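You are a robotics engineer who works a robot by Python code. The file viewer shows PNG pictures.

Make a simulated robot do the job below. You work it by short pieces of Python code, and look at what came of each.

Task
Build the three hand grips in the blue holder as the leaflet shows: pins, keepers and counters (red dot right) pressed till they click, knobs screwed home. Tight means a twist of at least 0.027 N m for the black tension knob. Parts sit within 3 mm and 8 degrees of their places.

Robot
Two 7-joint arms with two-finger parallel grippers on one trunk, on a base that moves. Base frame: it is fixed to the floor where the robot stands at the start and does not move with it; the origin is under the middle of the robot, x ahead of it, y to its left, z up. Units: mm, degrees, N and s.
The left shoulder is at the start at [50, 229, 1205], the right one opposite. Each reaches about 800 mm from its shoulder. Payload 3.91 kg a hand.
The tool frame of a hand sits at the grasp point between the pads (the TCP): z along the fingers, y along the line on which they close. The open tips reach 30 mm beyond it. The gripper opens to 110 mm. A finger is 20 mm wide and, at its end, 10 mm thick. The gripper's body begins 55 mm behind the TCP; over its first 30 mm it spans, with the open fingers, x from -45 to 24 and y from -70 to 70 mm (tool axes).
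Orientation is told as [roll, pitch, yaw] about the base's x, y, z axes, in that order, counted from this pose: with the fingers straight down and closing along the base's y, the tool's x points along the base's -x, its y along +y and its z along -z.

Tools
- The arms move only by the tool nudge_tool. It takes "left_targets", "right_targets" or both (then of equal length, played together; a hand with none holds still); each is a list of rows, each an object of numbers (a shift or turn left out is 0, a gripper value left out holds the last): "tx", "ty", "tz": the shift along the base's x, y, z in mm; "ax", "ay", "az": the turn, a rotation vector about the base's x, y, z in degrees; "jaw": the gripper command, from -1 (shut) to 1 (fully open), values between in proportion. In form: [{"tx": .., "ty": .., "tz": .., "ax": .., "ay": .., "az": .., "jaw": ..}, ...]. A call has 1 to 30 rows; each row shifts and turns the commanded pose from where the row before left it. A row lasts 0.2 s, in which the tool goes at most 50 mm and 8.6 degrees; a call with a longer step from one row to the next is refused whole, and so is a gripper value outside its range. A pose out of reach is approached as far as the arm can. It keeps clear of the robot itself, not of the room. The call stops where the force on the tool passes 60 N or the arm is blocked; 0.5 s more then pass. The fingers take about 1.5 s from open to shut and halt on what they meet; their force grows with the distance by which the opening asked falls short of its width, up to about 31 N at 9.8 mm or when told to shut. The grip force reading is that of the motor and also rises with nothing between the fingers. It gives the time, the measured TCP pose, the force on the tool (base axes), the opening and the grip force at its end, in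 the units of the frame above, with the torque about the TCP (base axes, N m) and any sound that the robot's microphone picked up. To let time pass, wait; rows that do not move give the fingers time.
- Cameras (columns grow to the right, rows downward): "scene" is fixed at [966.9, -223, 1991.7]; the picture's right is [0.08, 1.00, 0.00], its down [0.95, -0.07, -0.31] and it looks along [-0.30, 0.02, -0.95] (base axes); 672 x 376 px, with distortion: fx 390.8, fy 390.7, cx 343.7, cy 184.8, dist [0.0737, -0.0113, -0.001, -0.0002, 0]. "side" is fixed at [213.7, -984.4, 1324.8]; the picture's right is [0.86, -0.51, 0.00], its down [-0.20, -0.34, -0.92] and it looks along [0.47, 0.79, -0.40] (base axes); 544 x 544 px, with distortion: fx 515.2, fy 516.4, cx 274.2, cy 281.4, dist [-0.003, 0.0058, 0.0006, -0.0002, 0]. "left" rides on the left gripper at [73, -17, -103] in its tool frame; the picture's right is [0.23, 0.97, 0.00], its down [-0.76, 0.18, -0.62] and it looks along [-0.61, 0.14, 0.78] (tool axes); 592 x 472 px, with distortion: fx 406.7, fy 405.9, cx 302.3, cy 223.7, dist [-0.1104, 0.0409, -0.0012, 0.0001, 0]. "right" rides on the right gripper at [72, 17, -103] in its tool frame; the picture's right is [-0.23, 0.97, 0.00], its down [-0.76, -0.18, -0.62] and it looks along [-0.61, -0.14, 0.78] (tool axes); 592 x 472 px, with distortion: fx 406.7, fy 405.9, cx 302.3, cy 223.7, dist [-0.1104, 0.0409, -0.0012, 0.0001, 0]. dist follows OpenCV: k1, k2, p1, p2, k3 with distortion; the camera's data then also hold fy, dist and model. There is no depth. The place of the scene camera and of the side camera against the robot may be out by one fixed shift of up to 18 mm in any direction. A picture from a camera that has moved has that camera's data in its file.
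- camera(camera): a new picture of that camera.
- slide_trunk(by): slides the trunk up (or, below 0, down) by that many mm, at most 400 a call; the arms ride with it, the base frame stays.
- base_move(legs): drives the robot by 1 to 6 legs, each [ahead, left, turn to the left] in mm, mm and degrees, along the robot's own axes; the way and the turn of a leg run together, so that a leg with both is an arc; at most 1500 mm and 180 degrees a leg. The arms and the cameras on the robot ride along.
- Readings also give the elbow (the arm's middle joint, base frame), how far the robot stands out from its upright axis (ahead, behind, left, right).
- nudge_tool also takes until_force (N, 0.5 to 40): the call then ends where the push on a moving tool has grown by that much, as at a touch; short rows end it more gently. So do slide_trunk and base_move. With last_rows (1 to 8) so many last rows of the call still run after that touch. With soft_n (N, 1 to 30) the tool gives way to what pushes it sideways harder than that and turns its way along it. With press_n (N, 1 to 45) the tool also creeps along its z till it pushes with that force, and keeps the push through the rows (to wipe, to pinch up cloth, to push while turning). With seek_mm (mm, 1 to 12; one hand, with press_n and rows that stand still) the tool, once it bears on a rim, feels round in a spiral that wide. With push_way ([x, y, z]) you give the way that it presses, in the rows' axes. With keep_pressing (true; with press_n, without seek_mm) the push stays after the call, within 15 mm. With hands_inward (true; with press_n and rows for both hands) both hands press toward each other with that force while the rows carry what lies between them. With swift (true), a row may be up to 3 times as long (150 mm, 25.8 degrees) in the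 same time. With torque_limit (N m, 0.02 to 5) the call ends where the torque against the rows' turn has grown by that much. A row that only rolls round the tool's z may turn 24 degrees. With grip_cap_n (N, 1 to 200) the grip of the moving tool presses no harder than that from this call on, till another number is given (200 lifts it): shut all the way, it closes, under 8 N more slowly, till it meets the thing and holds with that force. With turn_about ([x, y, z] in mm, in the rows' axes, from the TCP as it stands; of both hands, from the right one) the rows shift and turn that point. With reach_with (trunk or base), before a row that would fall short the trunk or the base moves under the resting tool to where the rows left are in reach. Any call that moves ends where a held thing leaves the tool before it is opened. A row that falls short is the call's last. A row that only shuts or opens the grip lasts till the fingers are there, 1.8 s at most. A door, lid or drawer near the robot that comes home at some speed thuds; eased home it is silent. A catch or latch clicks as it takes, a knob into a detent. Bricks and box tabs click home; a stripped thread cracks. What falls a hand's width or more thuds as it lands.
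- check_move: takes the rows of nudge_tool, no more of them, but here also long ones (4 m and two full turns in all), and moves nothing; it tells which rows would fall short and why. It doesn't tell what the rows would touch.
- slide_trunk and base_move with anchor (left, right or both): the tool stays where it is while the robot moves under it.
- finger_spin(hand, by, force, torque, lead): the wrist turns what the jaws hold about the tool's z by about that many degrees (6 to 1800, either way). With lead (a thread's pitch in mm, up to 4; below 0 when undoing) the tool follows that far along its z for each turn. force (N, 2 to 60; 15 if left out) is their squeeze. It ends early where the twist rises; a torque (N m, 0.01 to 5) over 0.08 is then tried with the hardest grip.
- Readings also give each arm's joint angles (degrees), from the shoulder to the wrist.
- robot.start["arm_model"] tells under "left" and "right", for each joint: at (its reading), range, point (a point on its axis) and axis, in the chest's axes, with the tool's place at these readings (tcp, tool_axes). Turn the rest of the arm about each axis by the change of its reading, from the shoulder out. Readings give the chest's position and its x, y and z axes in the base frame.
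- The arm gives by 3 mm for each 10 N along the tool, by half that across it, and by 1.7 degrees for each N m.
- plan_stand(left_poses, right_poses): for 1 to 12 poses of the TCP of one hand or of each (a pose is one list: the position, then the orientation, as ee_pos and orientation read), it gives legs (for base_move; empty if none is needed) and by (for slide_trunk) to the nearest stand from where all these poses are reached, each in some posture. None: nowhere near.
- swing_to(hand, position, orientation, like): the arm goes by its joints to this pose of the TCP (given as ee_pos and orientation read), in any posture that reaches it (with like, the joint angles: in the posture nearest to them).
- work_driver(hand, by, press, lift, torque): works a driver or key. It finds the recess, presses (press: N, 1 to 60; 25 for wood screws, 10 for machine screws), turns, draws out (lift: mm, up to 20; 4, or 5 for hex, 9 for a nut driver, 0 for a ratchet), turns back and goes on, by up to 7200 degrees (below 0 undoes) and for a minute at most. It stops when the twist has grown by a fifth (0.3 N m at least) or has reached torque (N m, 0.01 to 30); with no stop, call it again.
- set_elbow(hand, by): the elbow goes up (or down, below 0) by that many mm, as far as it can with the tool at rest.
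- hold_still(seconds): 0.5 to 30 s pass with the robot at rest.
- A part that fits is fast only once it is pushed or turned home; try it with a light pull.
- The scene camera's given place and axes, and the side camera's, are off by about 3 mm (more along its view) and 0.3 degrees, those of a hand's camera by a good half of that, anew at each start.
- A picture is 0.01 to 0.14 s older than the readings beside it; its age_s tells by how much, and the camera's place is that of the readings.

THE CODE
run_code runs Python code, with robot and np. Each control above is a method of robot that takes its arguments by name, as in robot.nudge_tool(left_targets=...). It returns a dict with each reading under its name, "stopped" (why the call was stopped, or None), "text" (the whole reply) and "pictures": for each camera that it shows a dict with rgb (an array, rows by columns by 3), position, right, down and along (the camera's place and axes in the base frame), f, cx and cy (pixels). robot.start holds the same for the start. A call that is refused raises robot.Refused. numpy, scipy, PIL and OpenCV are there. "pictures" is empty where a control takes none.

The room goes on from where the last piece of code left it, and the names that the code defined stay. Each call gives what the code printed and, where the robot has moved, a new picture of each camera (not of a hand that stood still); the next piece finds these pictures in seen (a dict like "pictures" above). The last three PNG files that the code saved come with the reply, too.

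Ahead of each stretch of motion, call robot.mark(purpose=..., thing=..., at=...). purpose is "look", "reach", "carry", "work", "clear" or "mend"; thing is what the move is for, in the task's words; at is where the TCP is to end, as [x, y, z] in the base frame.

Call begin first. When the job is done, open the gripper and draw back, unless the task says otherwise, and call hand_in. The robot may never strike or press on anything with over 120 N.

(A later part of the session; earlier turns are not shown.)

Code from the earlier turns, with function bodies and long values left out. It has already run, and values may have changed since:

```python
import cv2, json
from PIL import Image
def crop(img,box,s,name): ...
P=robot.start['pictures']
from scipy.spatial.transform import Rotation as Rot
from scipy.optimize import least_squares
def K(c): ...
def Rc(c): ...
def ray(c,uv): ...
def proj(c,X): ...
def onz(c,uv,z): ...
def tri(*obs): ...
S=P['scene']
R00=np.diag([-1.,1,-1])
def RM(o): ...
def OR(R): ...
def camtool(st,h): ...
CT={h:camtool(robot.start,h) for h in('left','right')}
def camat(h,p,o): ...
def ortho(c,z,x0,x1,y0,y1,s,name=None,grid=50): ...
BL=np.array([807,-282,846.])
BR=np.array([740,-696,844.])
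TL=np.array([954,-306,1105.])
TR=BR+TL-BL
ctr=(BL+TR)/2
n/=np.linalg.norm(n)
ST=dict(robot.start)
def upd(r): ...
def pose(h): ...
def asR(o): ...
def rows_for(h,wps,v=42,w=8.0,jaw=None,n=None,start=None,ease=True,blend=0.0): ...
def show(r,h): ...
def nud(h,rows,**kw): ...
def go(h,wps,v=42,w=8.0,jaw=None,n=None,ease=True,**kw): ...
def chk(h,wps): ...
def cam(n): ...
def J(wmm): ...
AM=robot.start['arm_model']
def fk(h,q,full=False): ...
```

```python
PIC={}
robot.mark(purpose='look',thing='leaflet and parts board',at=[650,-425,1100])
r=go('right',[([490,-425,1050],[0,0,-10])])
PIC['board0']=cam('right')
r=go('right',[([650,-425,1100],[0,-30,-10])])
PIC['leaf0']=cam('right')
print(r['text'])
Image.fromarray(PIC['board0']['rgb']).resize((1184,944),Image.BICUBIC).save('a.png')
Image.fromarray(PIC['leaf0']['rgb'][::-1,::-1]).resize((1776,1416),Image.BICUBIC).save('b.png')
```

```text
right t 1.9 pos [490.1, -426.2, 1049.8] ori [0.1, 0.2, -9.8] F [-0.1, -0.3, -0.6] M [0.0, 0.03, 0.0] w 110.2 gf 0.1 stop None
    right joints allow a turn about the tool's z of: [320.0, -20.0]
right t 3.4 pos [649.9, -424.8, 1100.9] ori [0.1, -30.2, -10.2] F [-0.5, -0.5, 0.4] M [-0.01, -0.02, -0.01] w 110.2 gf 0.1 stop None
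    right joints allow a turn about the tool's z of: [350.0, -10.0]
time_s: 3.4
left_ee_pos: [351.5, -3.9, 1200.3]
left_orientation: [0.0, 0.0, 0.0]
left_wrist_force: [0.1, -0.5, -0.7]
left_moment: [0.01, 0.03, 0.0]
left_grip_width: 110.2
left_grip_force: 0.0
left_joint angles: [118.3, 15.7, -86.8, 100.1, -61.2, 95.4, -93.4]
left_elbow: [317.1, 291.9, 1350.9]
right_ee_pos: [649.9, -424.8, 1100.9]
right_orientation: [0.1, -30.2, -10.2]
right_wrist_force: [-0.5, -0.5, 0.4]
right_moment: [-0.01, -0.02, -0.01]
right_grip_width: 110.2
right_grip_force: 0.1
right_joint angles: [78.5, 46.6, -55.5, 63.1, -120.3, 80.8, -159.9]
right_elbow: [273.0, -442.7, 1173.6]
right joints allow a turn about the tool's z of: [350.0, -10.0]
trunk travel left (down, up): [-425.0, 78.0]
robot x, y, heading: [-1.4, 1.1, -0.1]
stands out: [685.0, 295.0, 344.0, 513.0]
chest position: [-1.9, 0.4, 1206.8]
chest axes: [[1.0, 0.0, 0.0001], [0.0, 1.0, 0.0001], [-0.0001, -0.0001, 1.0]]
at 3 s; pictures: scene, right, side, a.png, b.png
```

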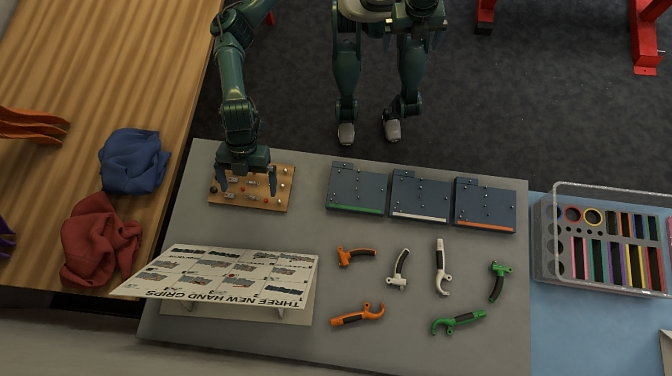

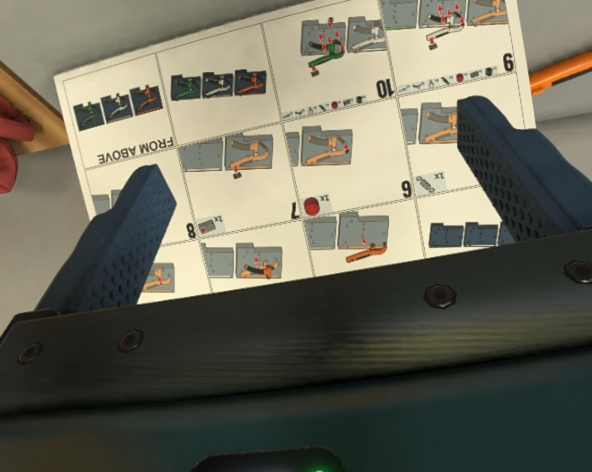

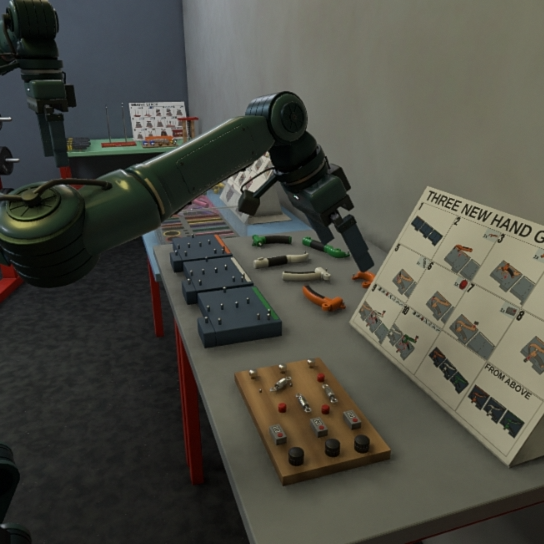

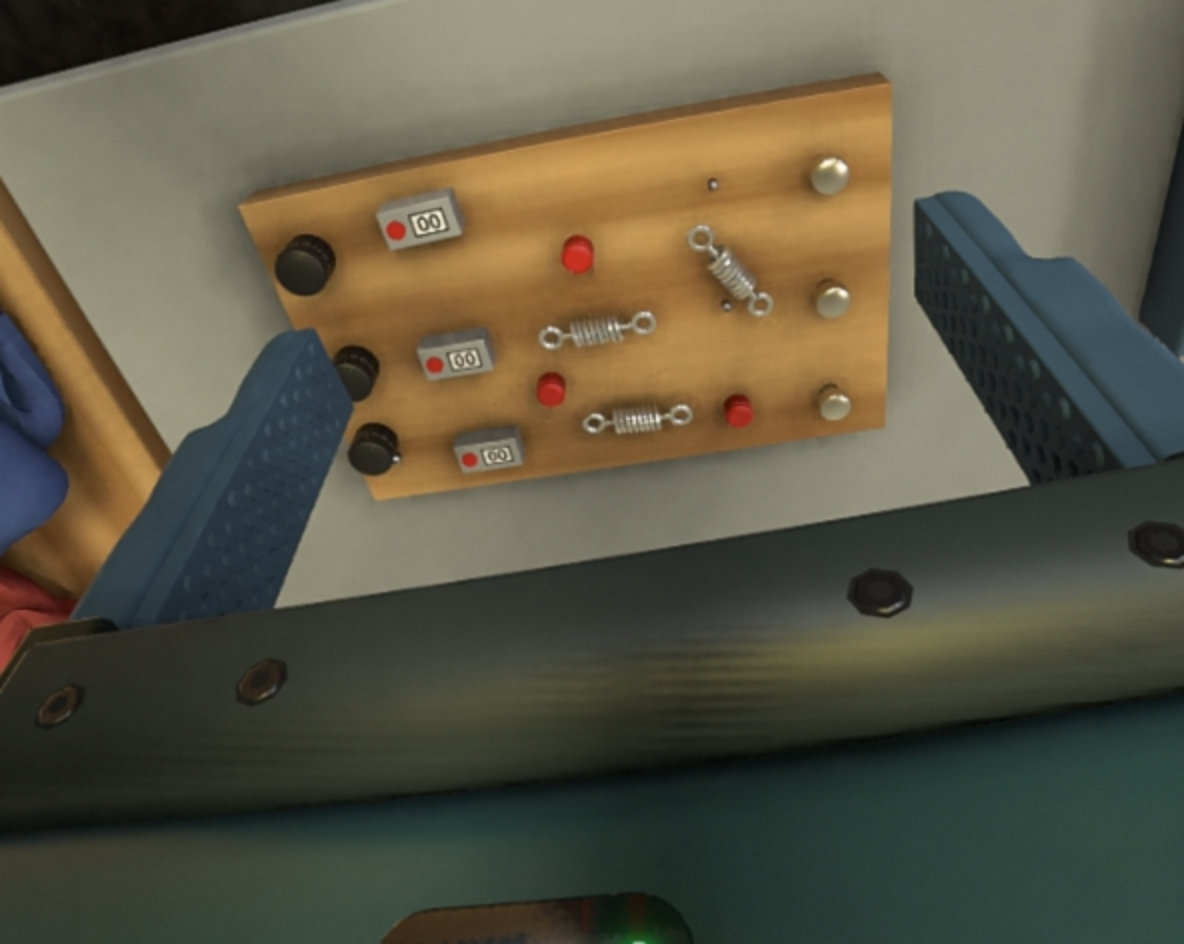

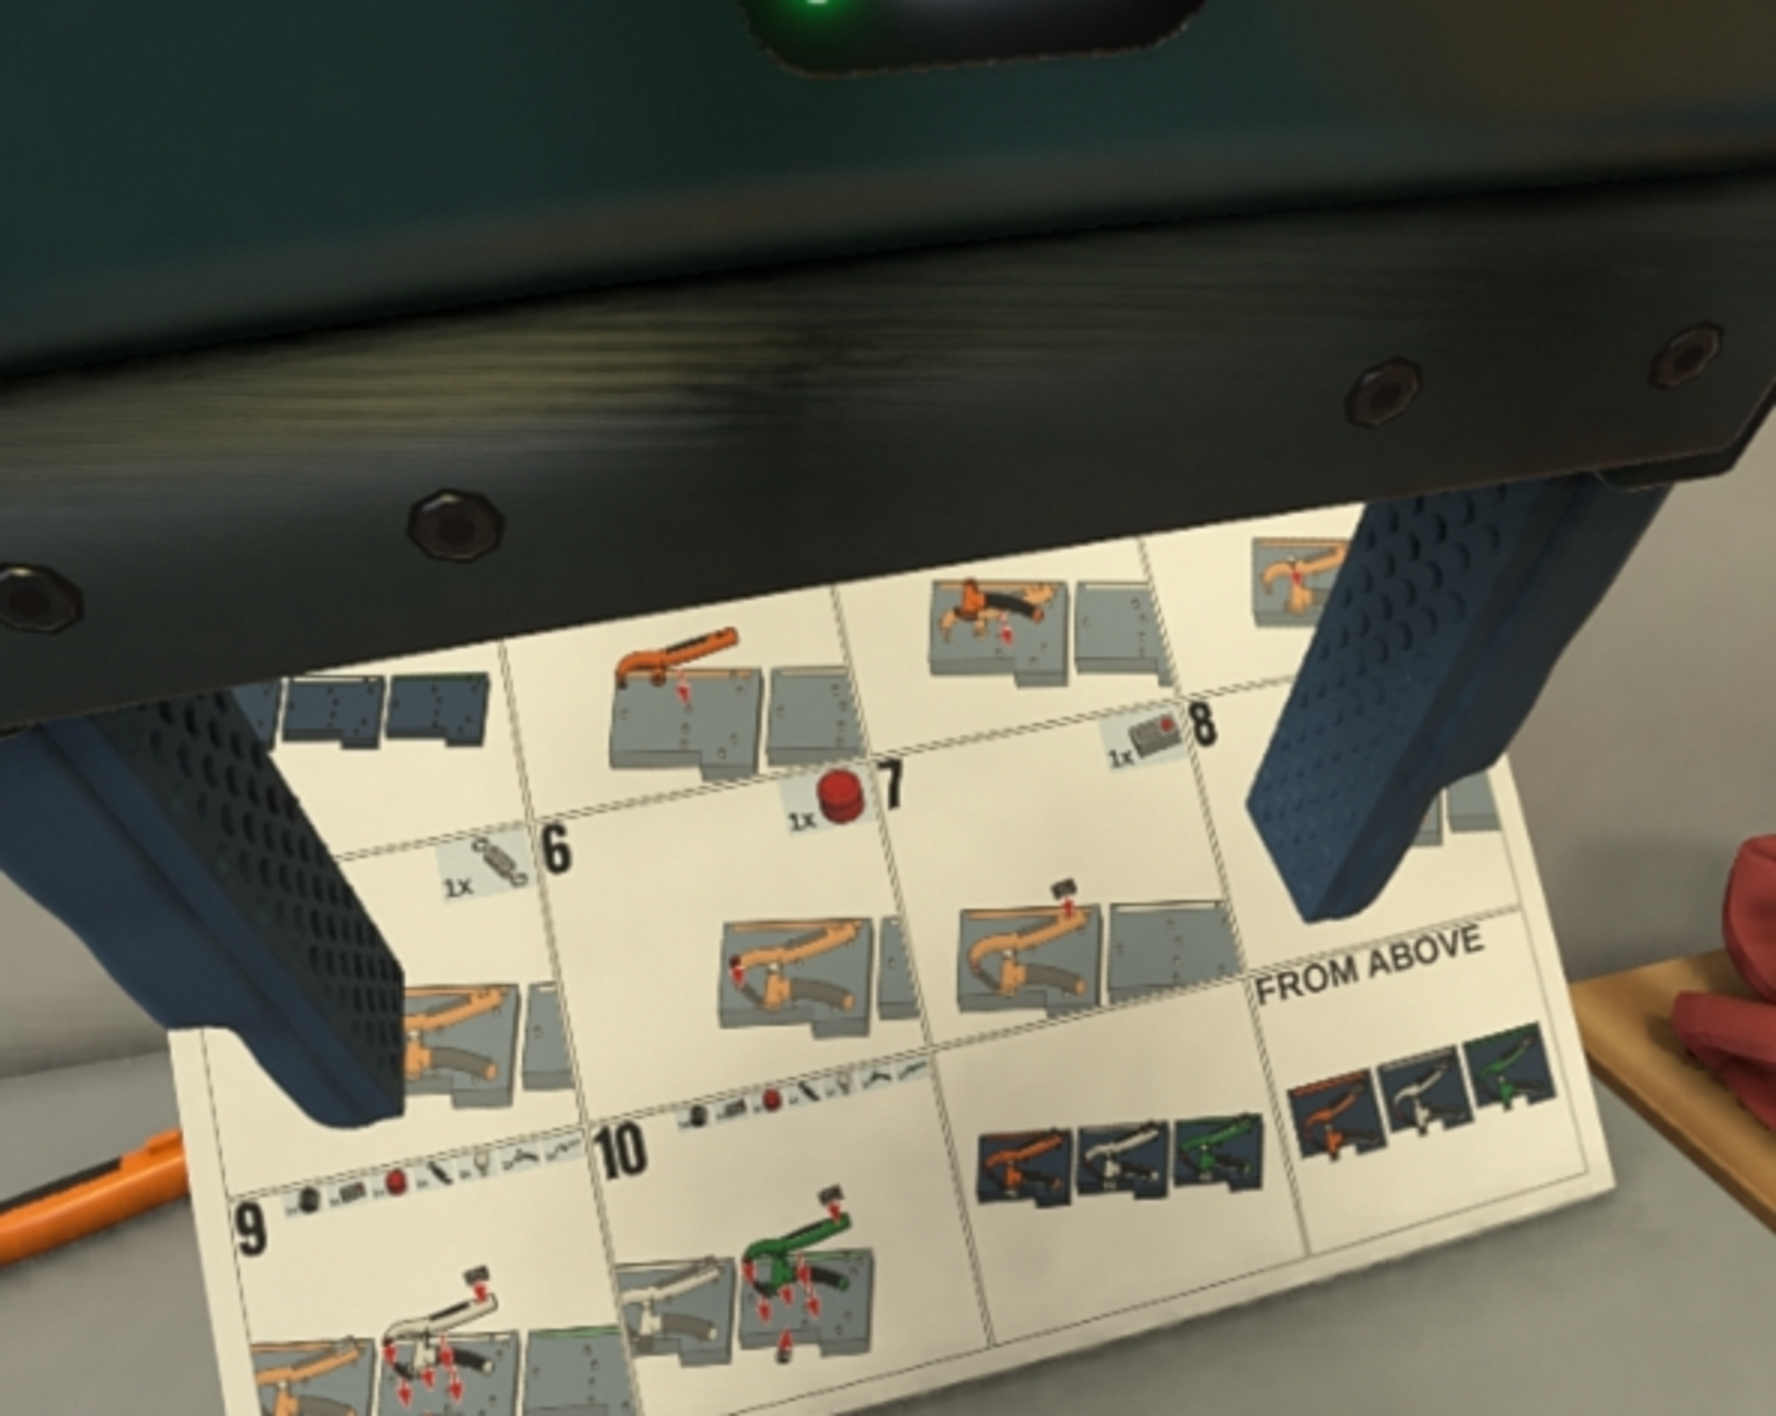

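```python
im=PIC['leaf0']['rgb'][::-1,::-1].copy()
def cropL(img,box,s,name):
    im=Image.fromarray(img[box[1]:box[3],box[0]:box[2]])
    im=im.resize((int(im.width*s),int(im.height*s)),Image.LANCZOS); im.save(name); return im
cropL(im,(230,275,390,350),9,'a.png')
cropL(im,(315,330,530,410),8,'b.png')
cropL(im,(70,380,310,472),7,'c.png')
```

```text
at 3 s; pictures: a.png, b.png, c.png
```

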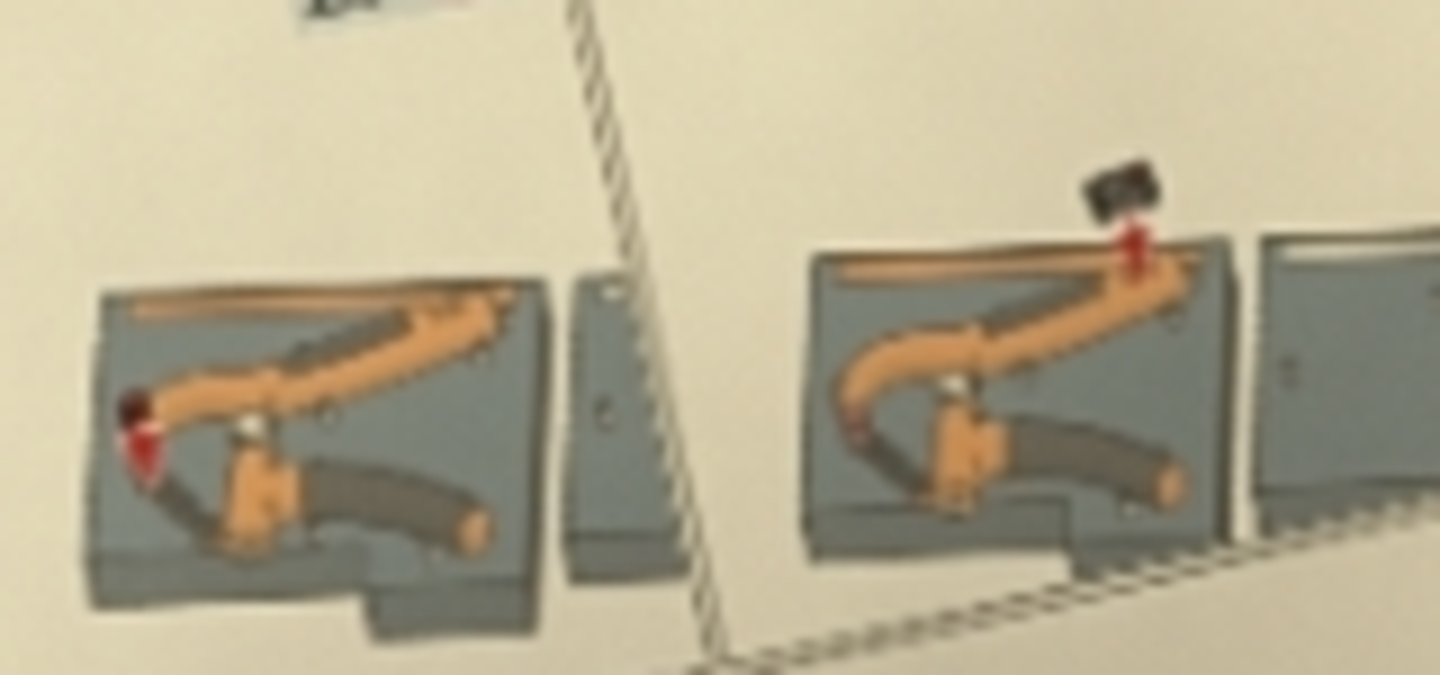

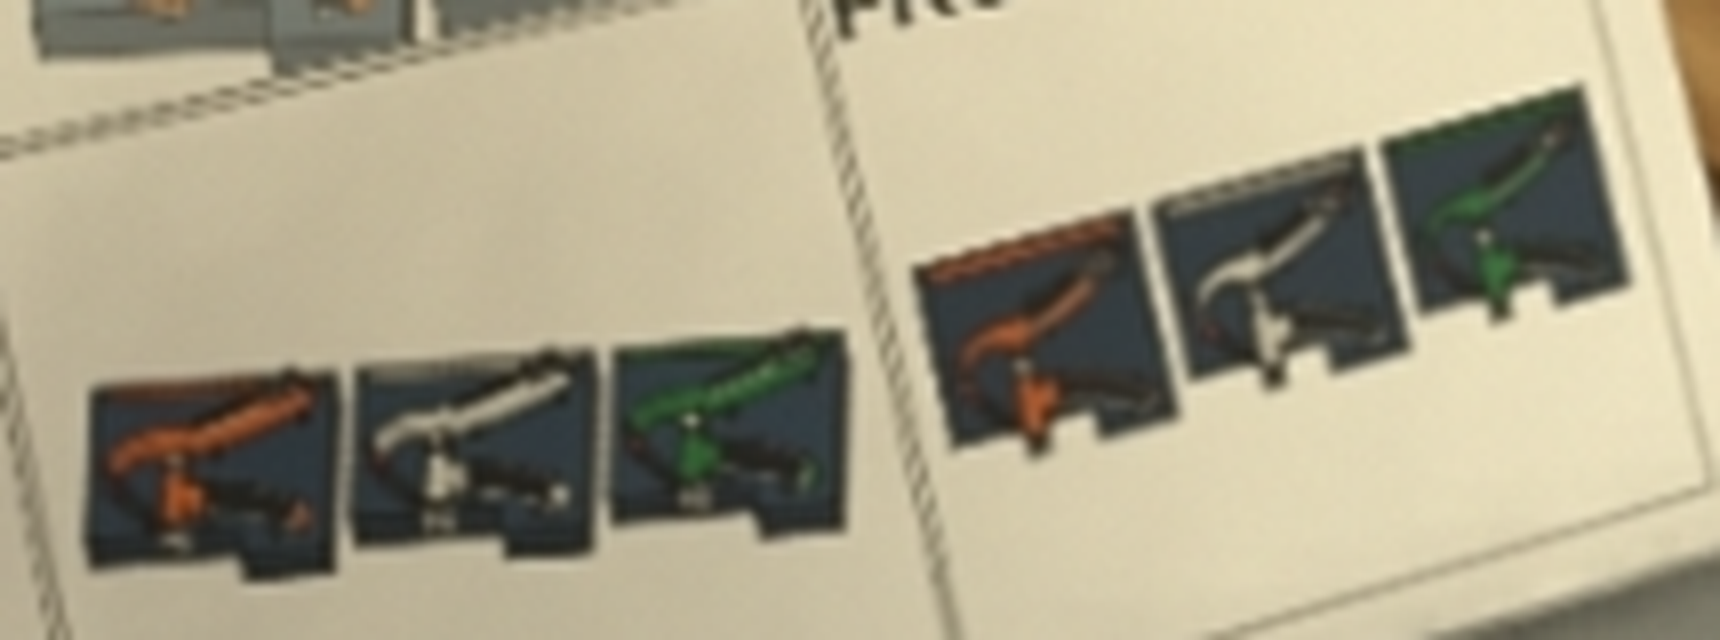

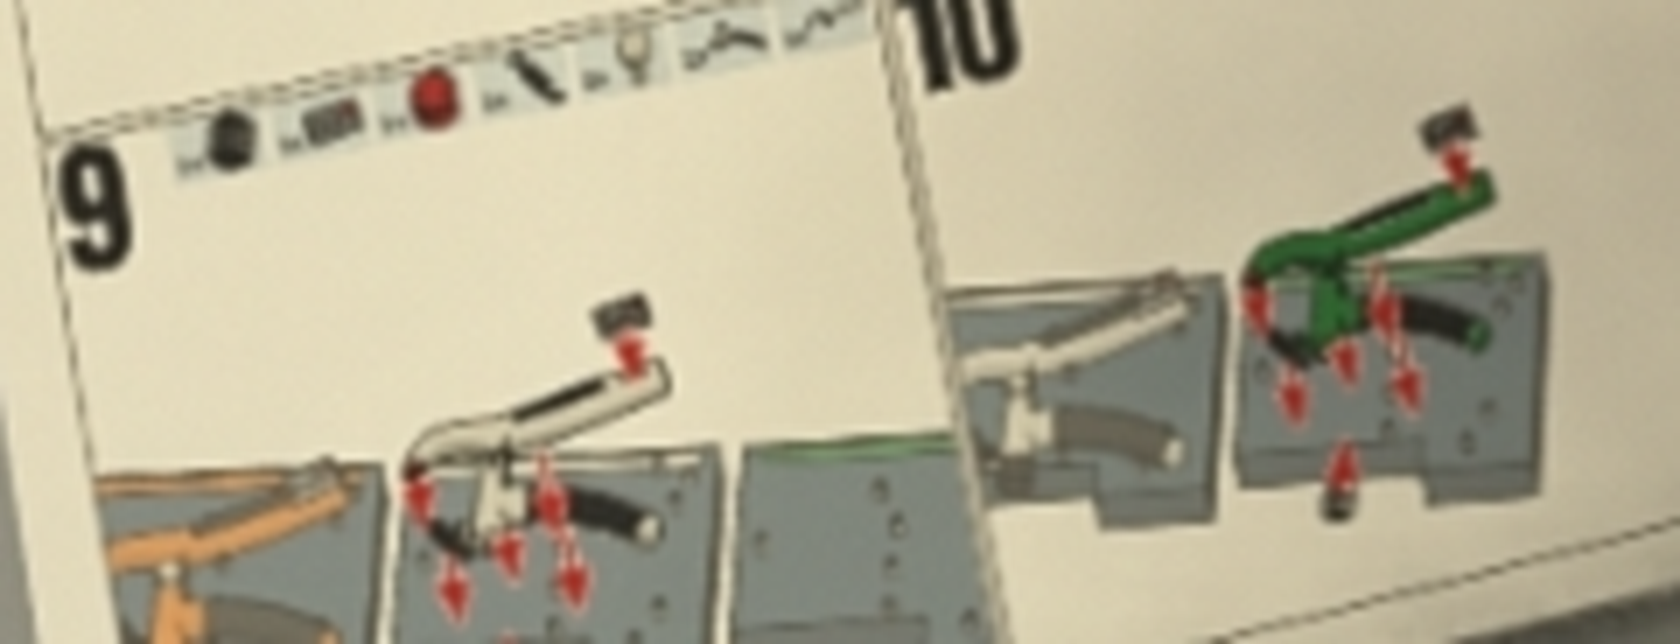

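```python
B=PIC['board0']
cropL(B['rgb'],(260,60,450,230),7,'a.png')
cropL(B['rgb'],(120,85,290,255),7,'b.png')
sc=cam('scene');sd=cam('side')
cropL(sd['rgb'],(240,225,385,320),10,'c.png')
```

```text
at 3 s; pictures: a.png, b.png, c.png
```

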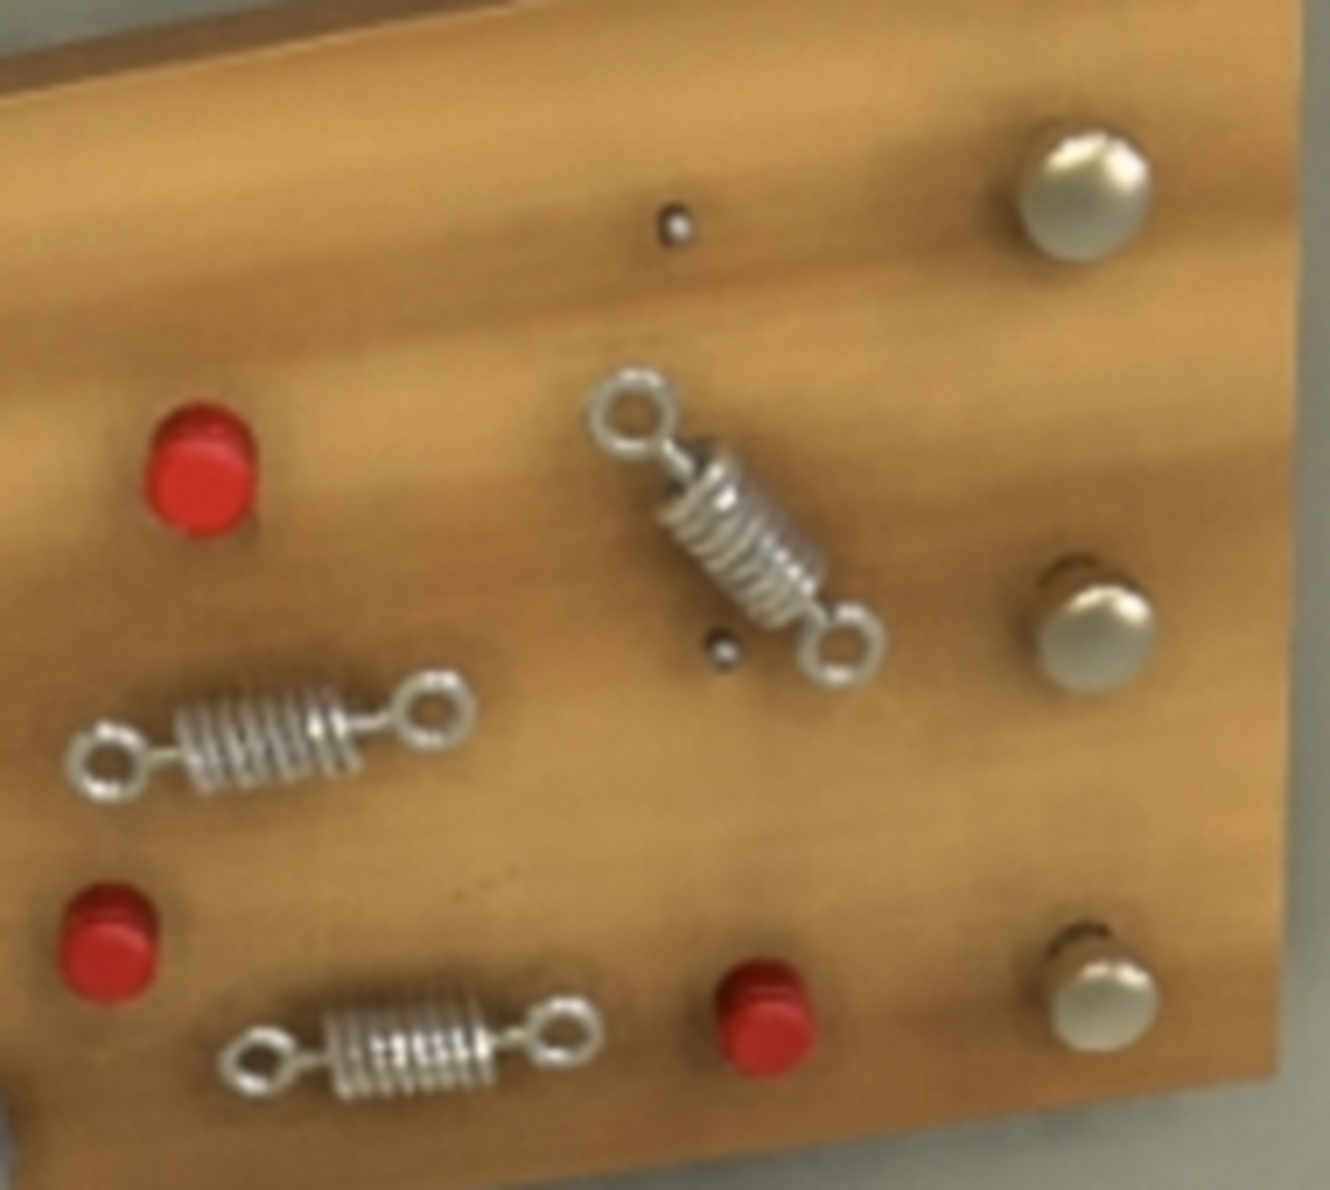

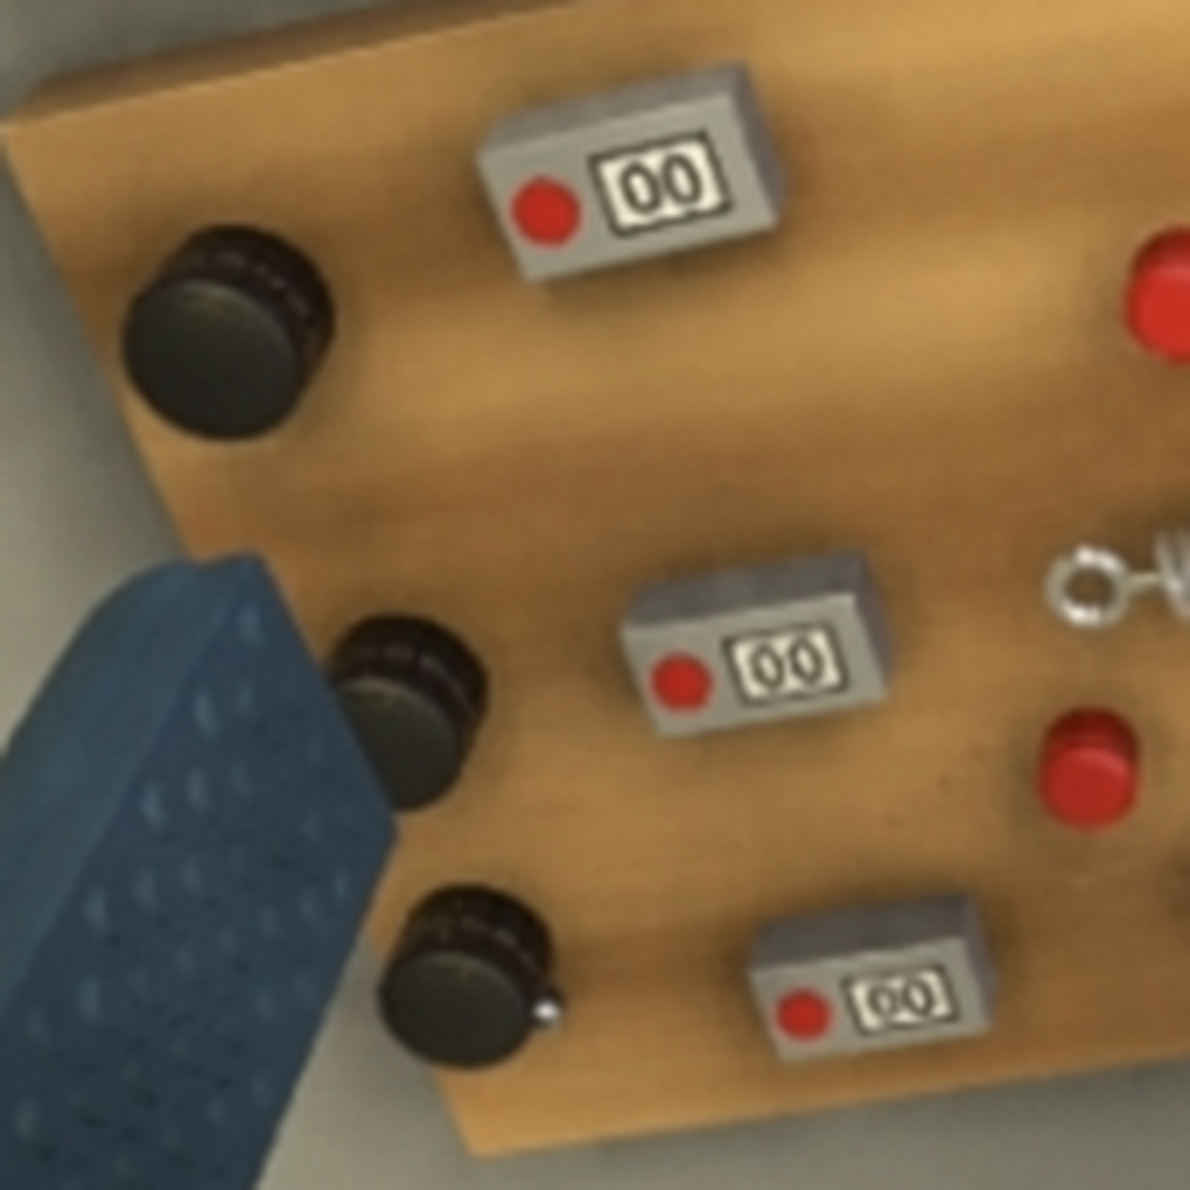

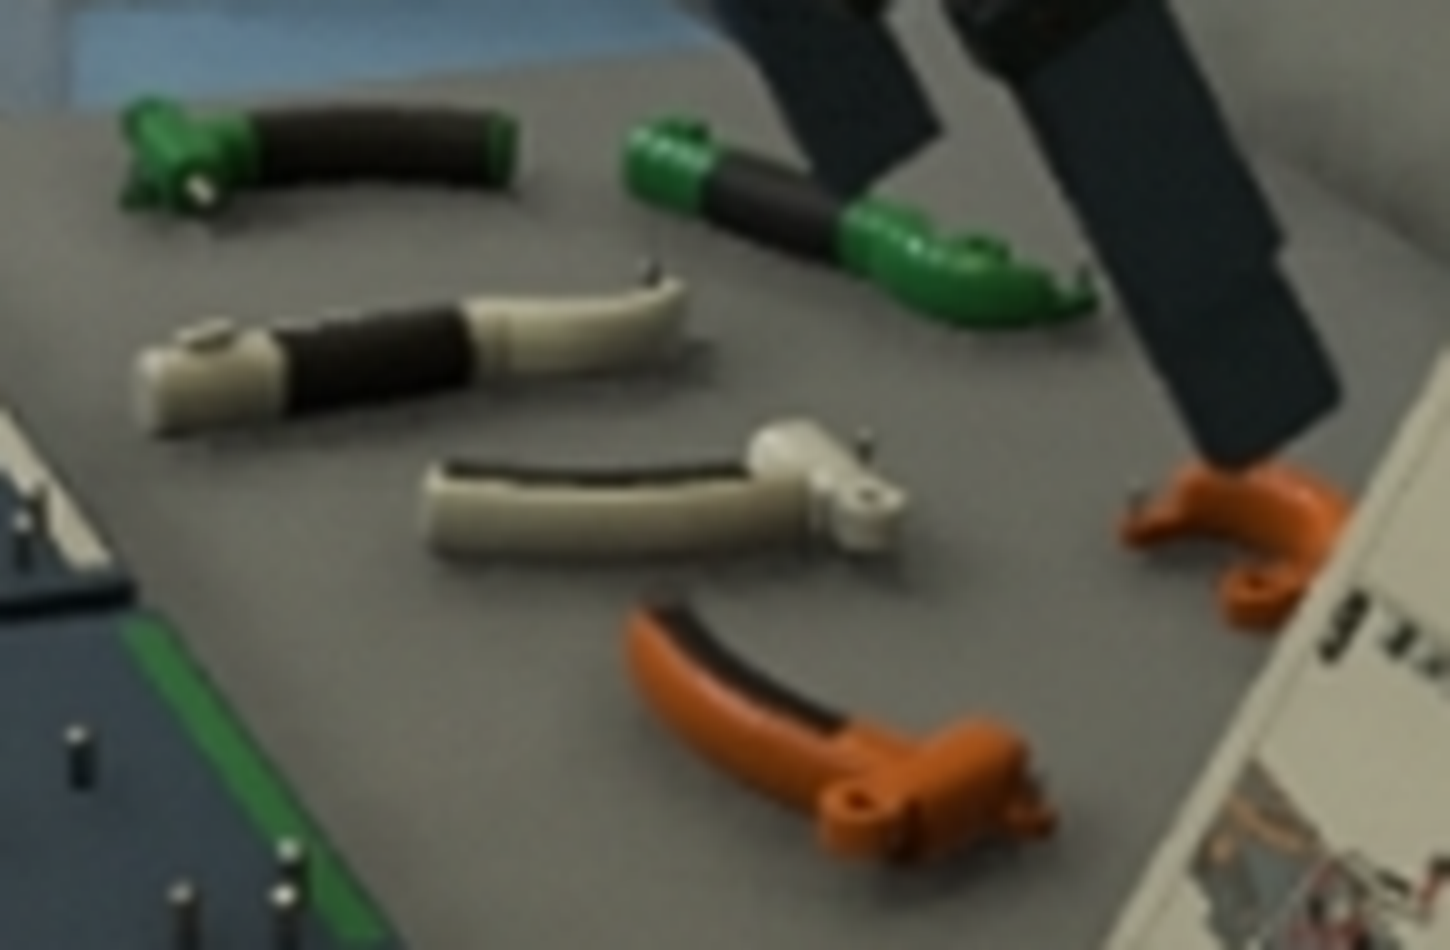

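```python
PSI=-12.1
def Rz(a): return Rot.from_euler('z',a,degrees=True).as_matrix()
def T(u,v,z): return Rz(PSI)@np.array([u,v,z],float)
def iT(p): return np.array(p,float)@Rz(PSI)
for z in(700,800,900,1000): print(z,onz(S,[(365,22),(372,38)],z).ravel())
print('knee',onz(S,[(345,80),(412,78)],400).ravel())
cropL(sc['rgb'],(300,0,470,160),6,'a.png')
print(iT(onz(S,[(193,138.5),(528,180)],835)))
def pl(p,o): return [float(x) for x in list(p)+list(o)]
r=robot.plan_stand(right_poses=[pl([985,-190,868],[0,0,90]),pl([720,200,900],[0,0,70])]);print(r['text'])
r=robot.plan_stand(left_poses=[pl([985,-190,868],[0,0,90]),pl([720,200,900],[0,0,70])]);print(r['text'])
r=robot.plan_stand(left_poses=[pl([985,-190,868],[0,0,90])]);print(r['text'])
```

```text
700 [-112.17  -53.44  700.    -36.51  -33.1   700.  ]
800 [-28.63 -66.57 800.    41.17 -47.8  800.  ]
900 [ 54.91 -79.7  900.   118.85 -62.5  900.  ]
1000 [ 138.45  -92.82 1000.    196.53  -77.2  1000.  ]
knee [ -51.97 -136.49  400.    -36.77  174.68  400.  ]
[[ 534.13 -561.62  835.  ]
 [ 534.47  495.15  835.  ]]
legs: [[300.0, -75.0, 0.0], [0.0, 0.0, 60.0]]
by: 0.0
legs: [[300.0, -75.0, 0.0], [0.0, 0.0, -60.0]]
by: -100.0
legs: [[300.0, -75.0, 0.0], [0.0, 0.0, -60.0]]
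by: -100.0
at 3 s; pictures: scene, side, a.png
```

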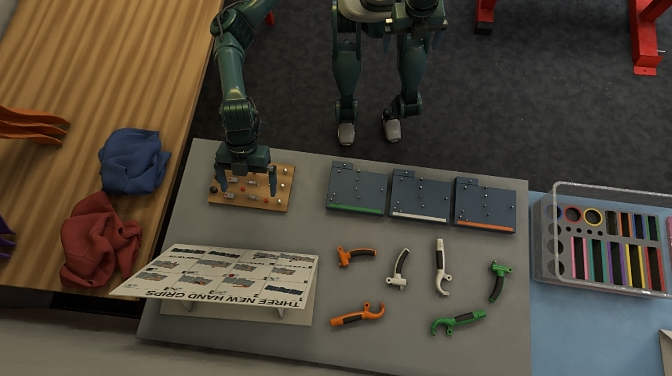

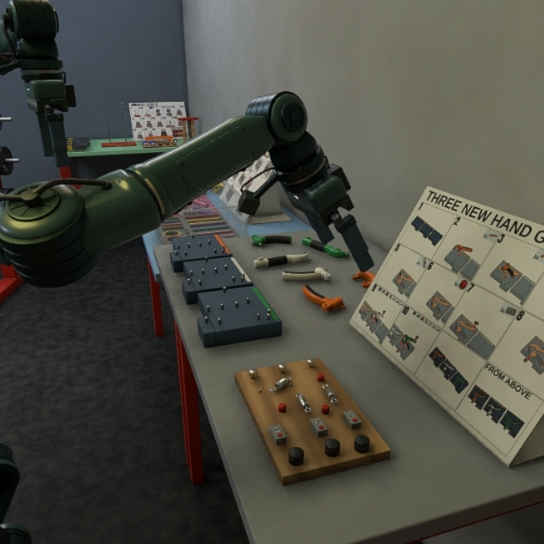

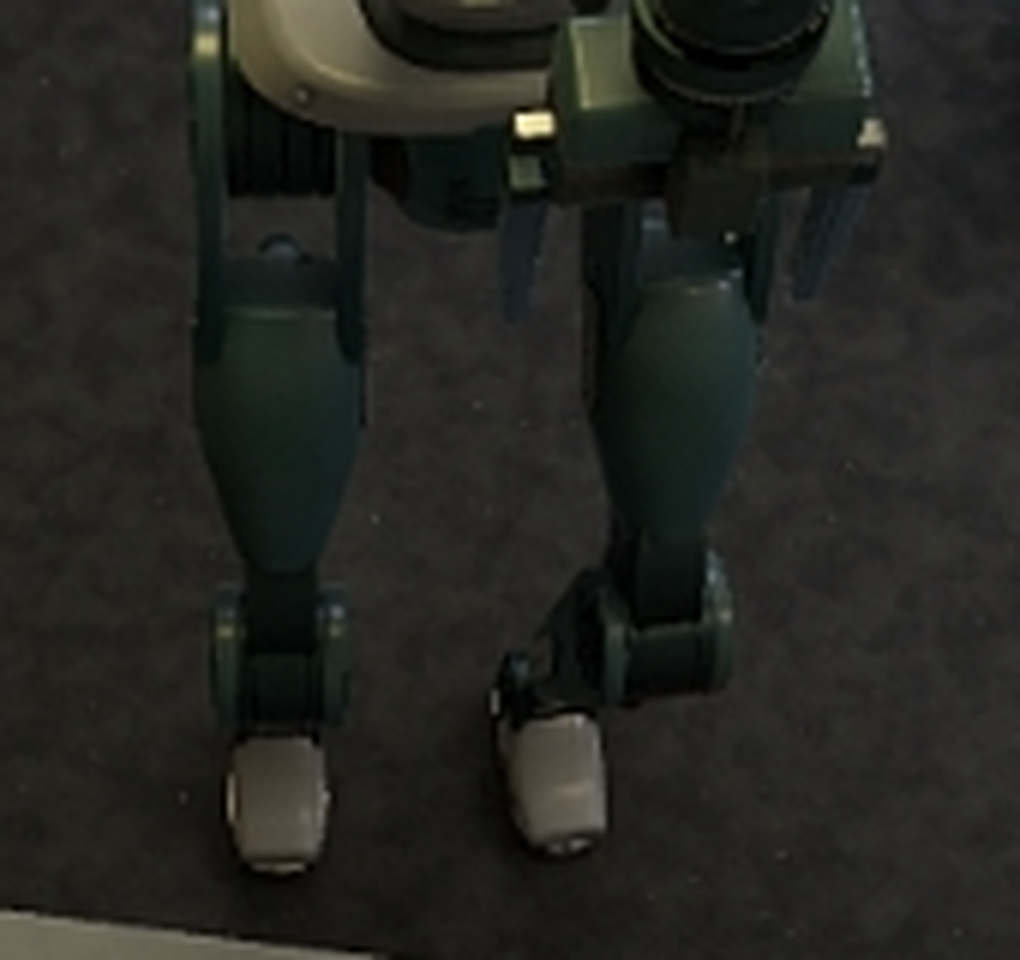

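```python
def ik(h,p,R,stand,q0=None,zc=1205,wpref=0.002):
    Rb=Rz(stand[2]);pc=Rb.T@(np.array(p,float)-np.array([stand[0],stand[1],zc]));Rt=Rb.T@asR(R)
    rg=np.array(AM[h]['range'],float)
    best=None
    seeds=[q0] if q0 is not None else [[60,40,-60,80,-90,90,j] for j in(-120,0,120)]+[[30,20,0,90,0,30,0],[0,40,-30,100,90,-60,0]]
    for s in seeds:
        s=np.clip(np.array(s,float),rg[:,0]+2,rg[:,1]-2)
        def f(q):
            a,b=fk(h,q);m=(q-rg.mean(1))/(rg[:,1]-rg[:,0])*2
            return np.r_[a-pc,3*Rot.from_matrix(b@Rt.T).as_rotvec(degrees=True),0.5*m**3]
        r=least_squares(f,s,bounds=(rg[:,0]+1,rg[:,1]-1),max_nfev=60)
        if best is None or r.cost<best.cost: best=r
    q=best.x;a,b,pts,_=fk(h,q,True)
    return q,np.linalg.norm(best.fun[:6]),Rb@pts[3]+[stand[0],stand[1],zc]
tests={'Olong':([987,-203,1000-130],[0,0,-83]),'OlongPut':([718,190,905],[0,0,-81]),'Oshort':([810,-160,870],[0,0,90]),'OshortPut':([640,205,905],[0,0,-110]),
'keeperPut':([680,300,920],[0,0,-150]),'pinPick':([537,-372,900],[0,0,168]),'knobPick':([587,-590,890],[0,0,168]),'Wlong':([850,62,870],[0,0,180]),'Glong':([1005,100,870],[0,0,100]),'Gshort':([935,210,870],[0,0,-30+180])}
for (u,v,hd) in((320,150,30),(320,200,35)):
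    st=list(T(u,v,0)[:2])+[PSI+hd];print('stand',np.round(st))
    for k,(p,o) in tests.items():
        q,e,el=ik('right',p,o,st,q0=[60,40,-60,80,-90,90,0],zc=1205);print('  ',k,np.round(q),round(e,1),np.round(iT(el)))
for k in('board0','leaf0'): pass
print(camtool({**ST,'pictures':{'right':PIC['leaf0']}},'right'))
```

```text
stand [344.  80.  18.]
   Olong [ 72.  55. -87.  59. -93.  74. -74.] 0.0 [ 760. -139. 1144.]
   OlongPut [  84.   16. -104.  101.  -99.   76.    5.] 0.0 [ 773.   67. 1170.]
   Oshort [  46.   75.  -68.  111. -107.   75.  144.] 0.0 [ 690. -242. 1144.]
   OshortPut [  84.    9. -106.  108. -101.   76.   49.] 0.0 [ 759.  103. 1170.]
   keeperPut [  84.   -4. -101.   82.  -95.   79.   76.] 0.0 [ 721.  166. 1169.]
   pinPick [  13.  131.  -97.  132. -105.    8.   40.] 0.0 [ 564. -259. 1388.]
   knobPick [  2. 114. -95.  78.   5.  36. -66.] 0.0 [ 619. -279. 1311.]
   Wlong [  70.   38.  -89.   92. -106.   80.   73.] 0.0 [ 775.  -53. 1118.]
   Glong [ 76.   8. -90.  25. -94.  77. 115.] 0.0 [ 749.  108. 1131.]
   Gshort [ 76.  -0. -93.  33. -95.  77.  82.] 0.0 [ 727.  147. 1130.]
stand [355. 128.  23.]
   Olong [ 63.  69. -79.  65. -93.  73. -78.] 0.0 [ 751. -121. 1149.]
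   OlongPut [  74.   33.  -94.  116. -108.   84.    8.] 0.0 [ 793.   68. 1130.]
   Oshort [  15.   93.  -45.  114. -101.   61.  139.] 0.0 [ 682. -205. 1208.]
   OshortPut [  79.   23. -102.  123. -108.   82.   55.] 0.0 [ 787.  119. 1143.]
   keeperPut [  87.    9. -104.  101.  -96.   77.   85.] 0.0 [ 763.  192. 1182.]
   pinPick [ -22.  125.  -96.  121. -100.  -27.   42.] 0.0 [ 692. -143. 1356.]
   knobPick [  22.  107. -125.   59.   16.   48.  -76.] 0.0 [ 634. -228. 1268.]
   Wlong [  64.   54.  -83.  104. -108.   80.   73.] 0.0 [ 776.  -53. 1120.]
   Glong [ 76.  32. -92.  55. -94.  75. 127.] 0.0 [ 794.   71. 1138.]
   Gshort [ 77.  22. -96.  63. -96.  75.  95.] 0.0 [ 784.  124. 1139.]
(array([  72.21,   16.32, -102.86]), array([[-0.23,  0.97,  0.  ],
       [-0.76, -0.18, -0.62],
       [-0.61, -0.14,  0.78]]))
at 3 s; pictures: none, as the robot has not moved
```

```python
def base(): return np.array(ST['robot x, y, heading'],float)
def leg_to(st):
    b=base();d=Rz(-b[2])[:2,:2]@(np.array(st[:2])-b[:2]);th=st[2]-b[2];t=np.radians(th)
    k=np.sin(t/2)/(t/2) if abs(t)>1e-6 else 1
    a=Rz(-th/2)[:2,:2]@d/k
    return [float(a[0]),float(a[1]),float(th)]
def standT(u,v,hd): return list(T(u,v,0)[:2])+[PSI+hd]
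def before(st,p,o):
    """pose to take now so that it is (p,o) once the base stands at st"""
    b=base();Rr=Rz(b[2]-st[2])
    return Rr@(np.array(p,float)-[st[0],st[1],0])+[b[0],b[1],0],Rr@asR(o)
H1=standT(310,170,25)
p,R=before(H1,[965,-80,1030],[0,0,-83]);print(H1,leg_to(H1),p,OR(R))
rr=rows_for('right',[(p,R)]);ll=rows_for('left',[([270,380,1150],[0,0,0])],n=len(rr))
print(len(rr),robot.check_move(left_targets=ll,right_targets=rr)['text'])
```

```text
[np.float64(338.7479590888176), np.float64(101.24139574877829), 12.9] [349.94092938817147, 61.733711191986245, 13.0] [ 568.03 -316.37 1030.  ] [  0.   0. -96.]
13 every row is in reach
at 3 s; pictures: scene, side
```

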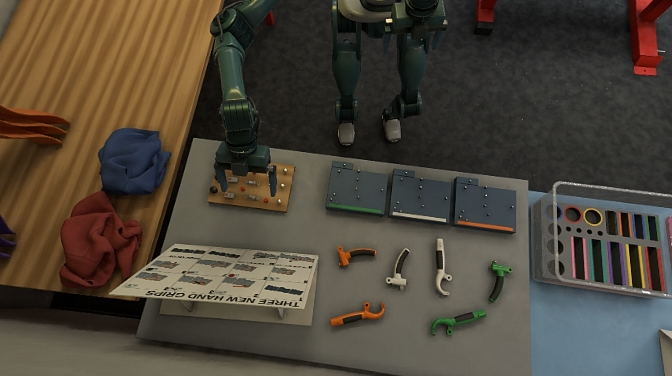

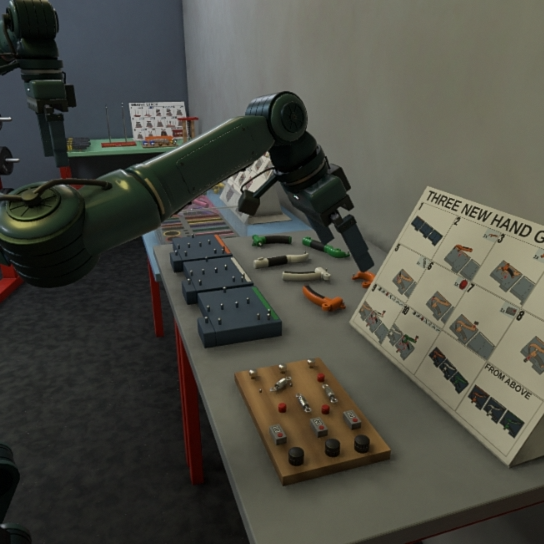

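```python
robot.mark(purpose='reach',thing='long orange handle',at=[965,-80,1030])
r=upd(robot.nudge_tool(left_targets=ll,right_targets=rr));show(r,'right');show(r,'left')
PIC['board1']=cam('right')
print(camtool({**ST,'pictures':{'right':PIC['board1']}},'right')[0])
r=upd(robot.base_move(legs=[leg_to(H1)]));print(r['text'])
PIC['ol0']=cam('right')
print(camtool({**ST,'pictures':{'right':PIC['ol0']}},'right')[0])
cropL(PIC['board1']['rgb'],(0,0,592,330),2.5,'a.png')
cropL(PIC['ol0']['rgb'],(0,0,592,330),2.5,'b.png')
```

```text
right t 6.5 pos [567.9, -316.2, 1028.6] ori [0.1, 0.2, -96.2] F [0.6, -0.2, 1.1] M [0.01, 0.01, 0.02] w 110.2 gf 0.1 stop None
    left joints allow a turn about the tool's z of: [30.0, -310.0] | right joints allow a turn about the tool's z of: [230.0, -110.0]
left t 6.5 pos [272.1, 380.1, 1149.6] ori [-0.1, 0.0, 0.0] F [0.1, 0.0, -0.3] M [0.01, 0.0, -0.03] w 110.2 gf 0.0 stop None
    left joints allow a turn about the tool's z of: [30.0, -310.0] | right joints allow a turn about the tool's z of: [230.0, -110.0]
[  71.4    17.01 -104.52]
time_s: 8.9
left_ee_pos: [526.4, 526.7, 1149.3]
left_orientation: [-0.1, -0.2, 12.5]
left_wrist_force: [-0.2, -0.6, -0.4]
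left_moment: [0.02, -0.01, -0.01]
left_grip_width: 110.2
left_grip_force: 0.0
left_joint angles: [114.6, 93.1, -83.4, 128.9, -70.1, 114.6, -139.8]
left_elbow: [281.5, 638.5, 1209.3]
right_ee_pos: [967.8, -87.7, 1029.7]
right_orientation: [0.0, 0.1, -83.6]
right_wrist_force: [-0.6, -0.3, 0.1]
right_moment: [-0.04, -0.07, -0.03]
right_grip_width: 110.2
right_grip_force: 0.0
right_joint angles: [73.1, 38.9, -55.6, 68.6, -111.4, 106.3, -61.4]
right_elbow: [722.5, -240.4, 1141.3]
trunk travel left (down, up): [-425.0, 78.0]
robot x, y, heading: [346.3, 99.0, 12.3]
stands out: [639.0, 295.0, 601.0, 482.0]
chest position: [345.5, 99.4, 1203.4]
chest axes: [[0.9767, 0.2148, 0.0007], [-0.2148, 0.9767, 0.0001], [-0.0007, -0.0003, 1.0]]
[  71.88   16.6  -102.77]
at 9 s; pictures: scene, right, left, side, a.png, b.png
```

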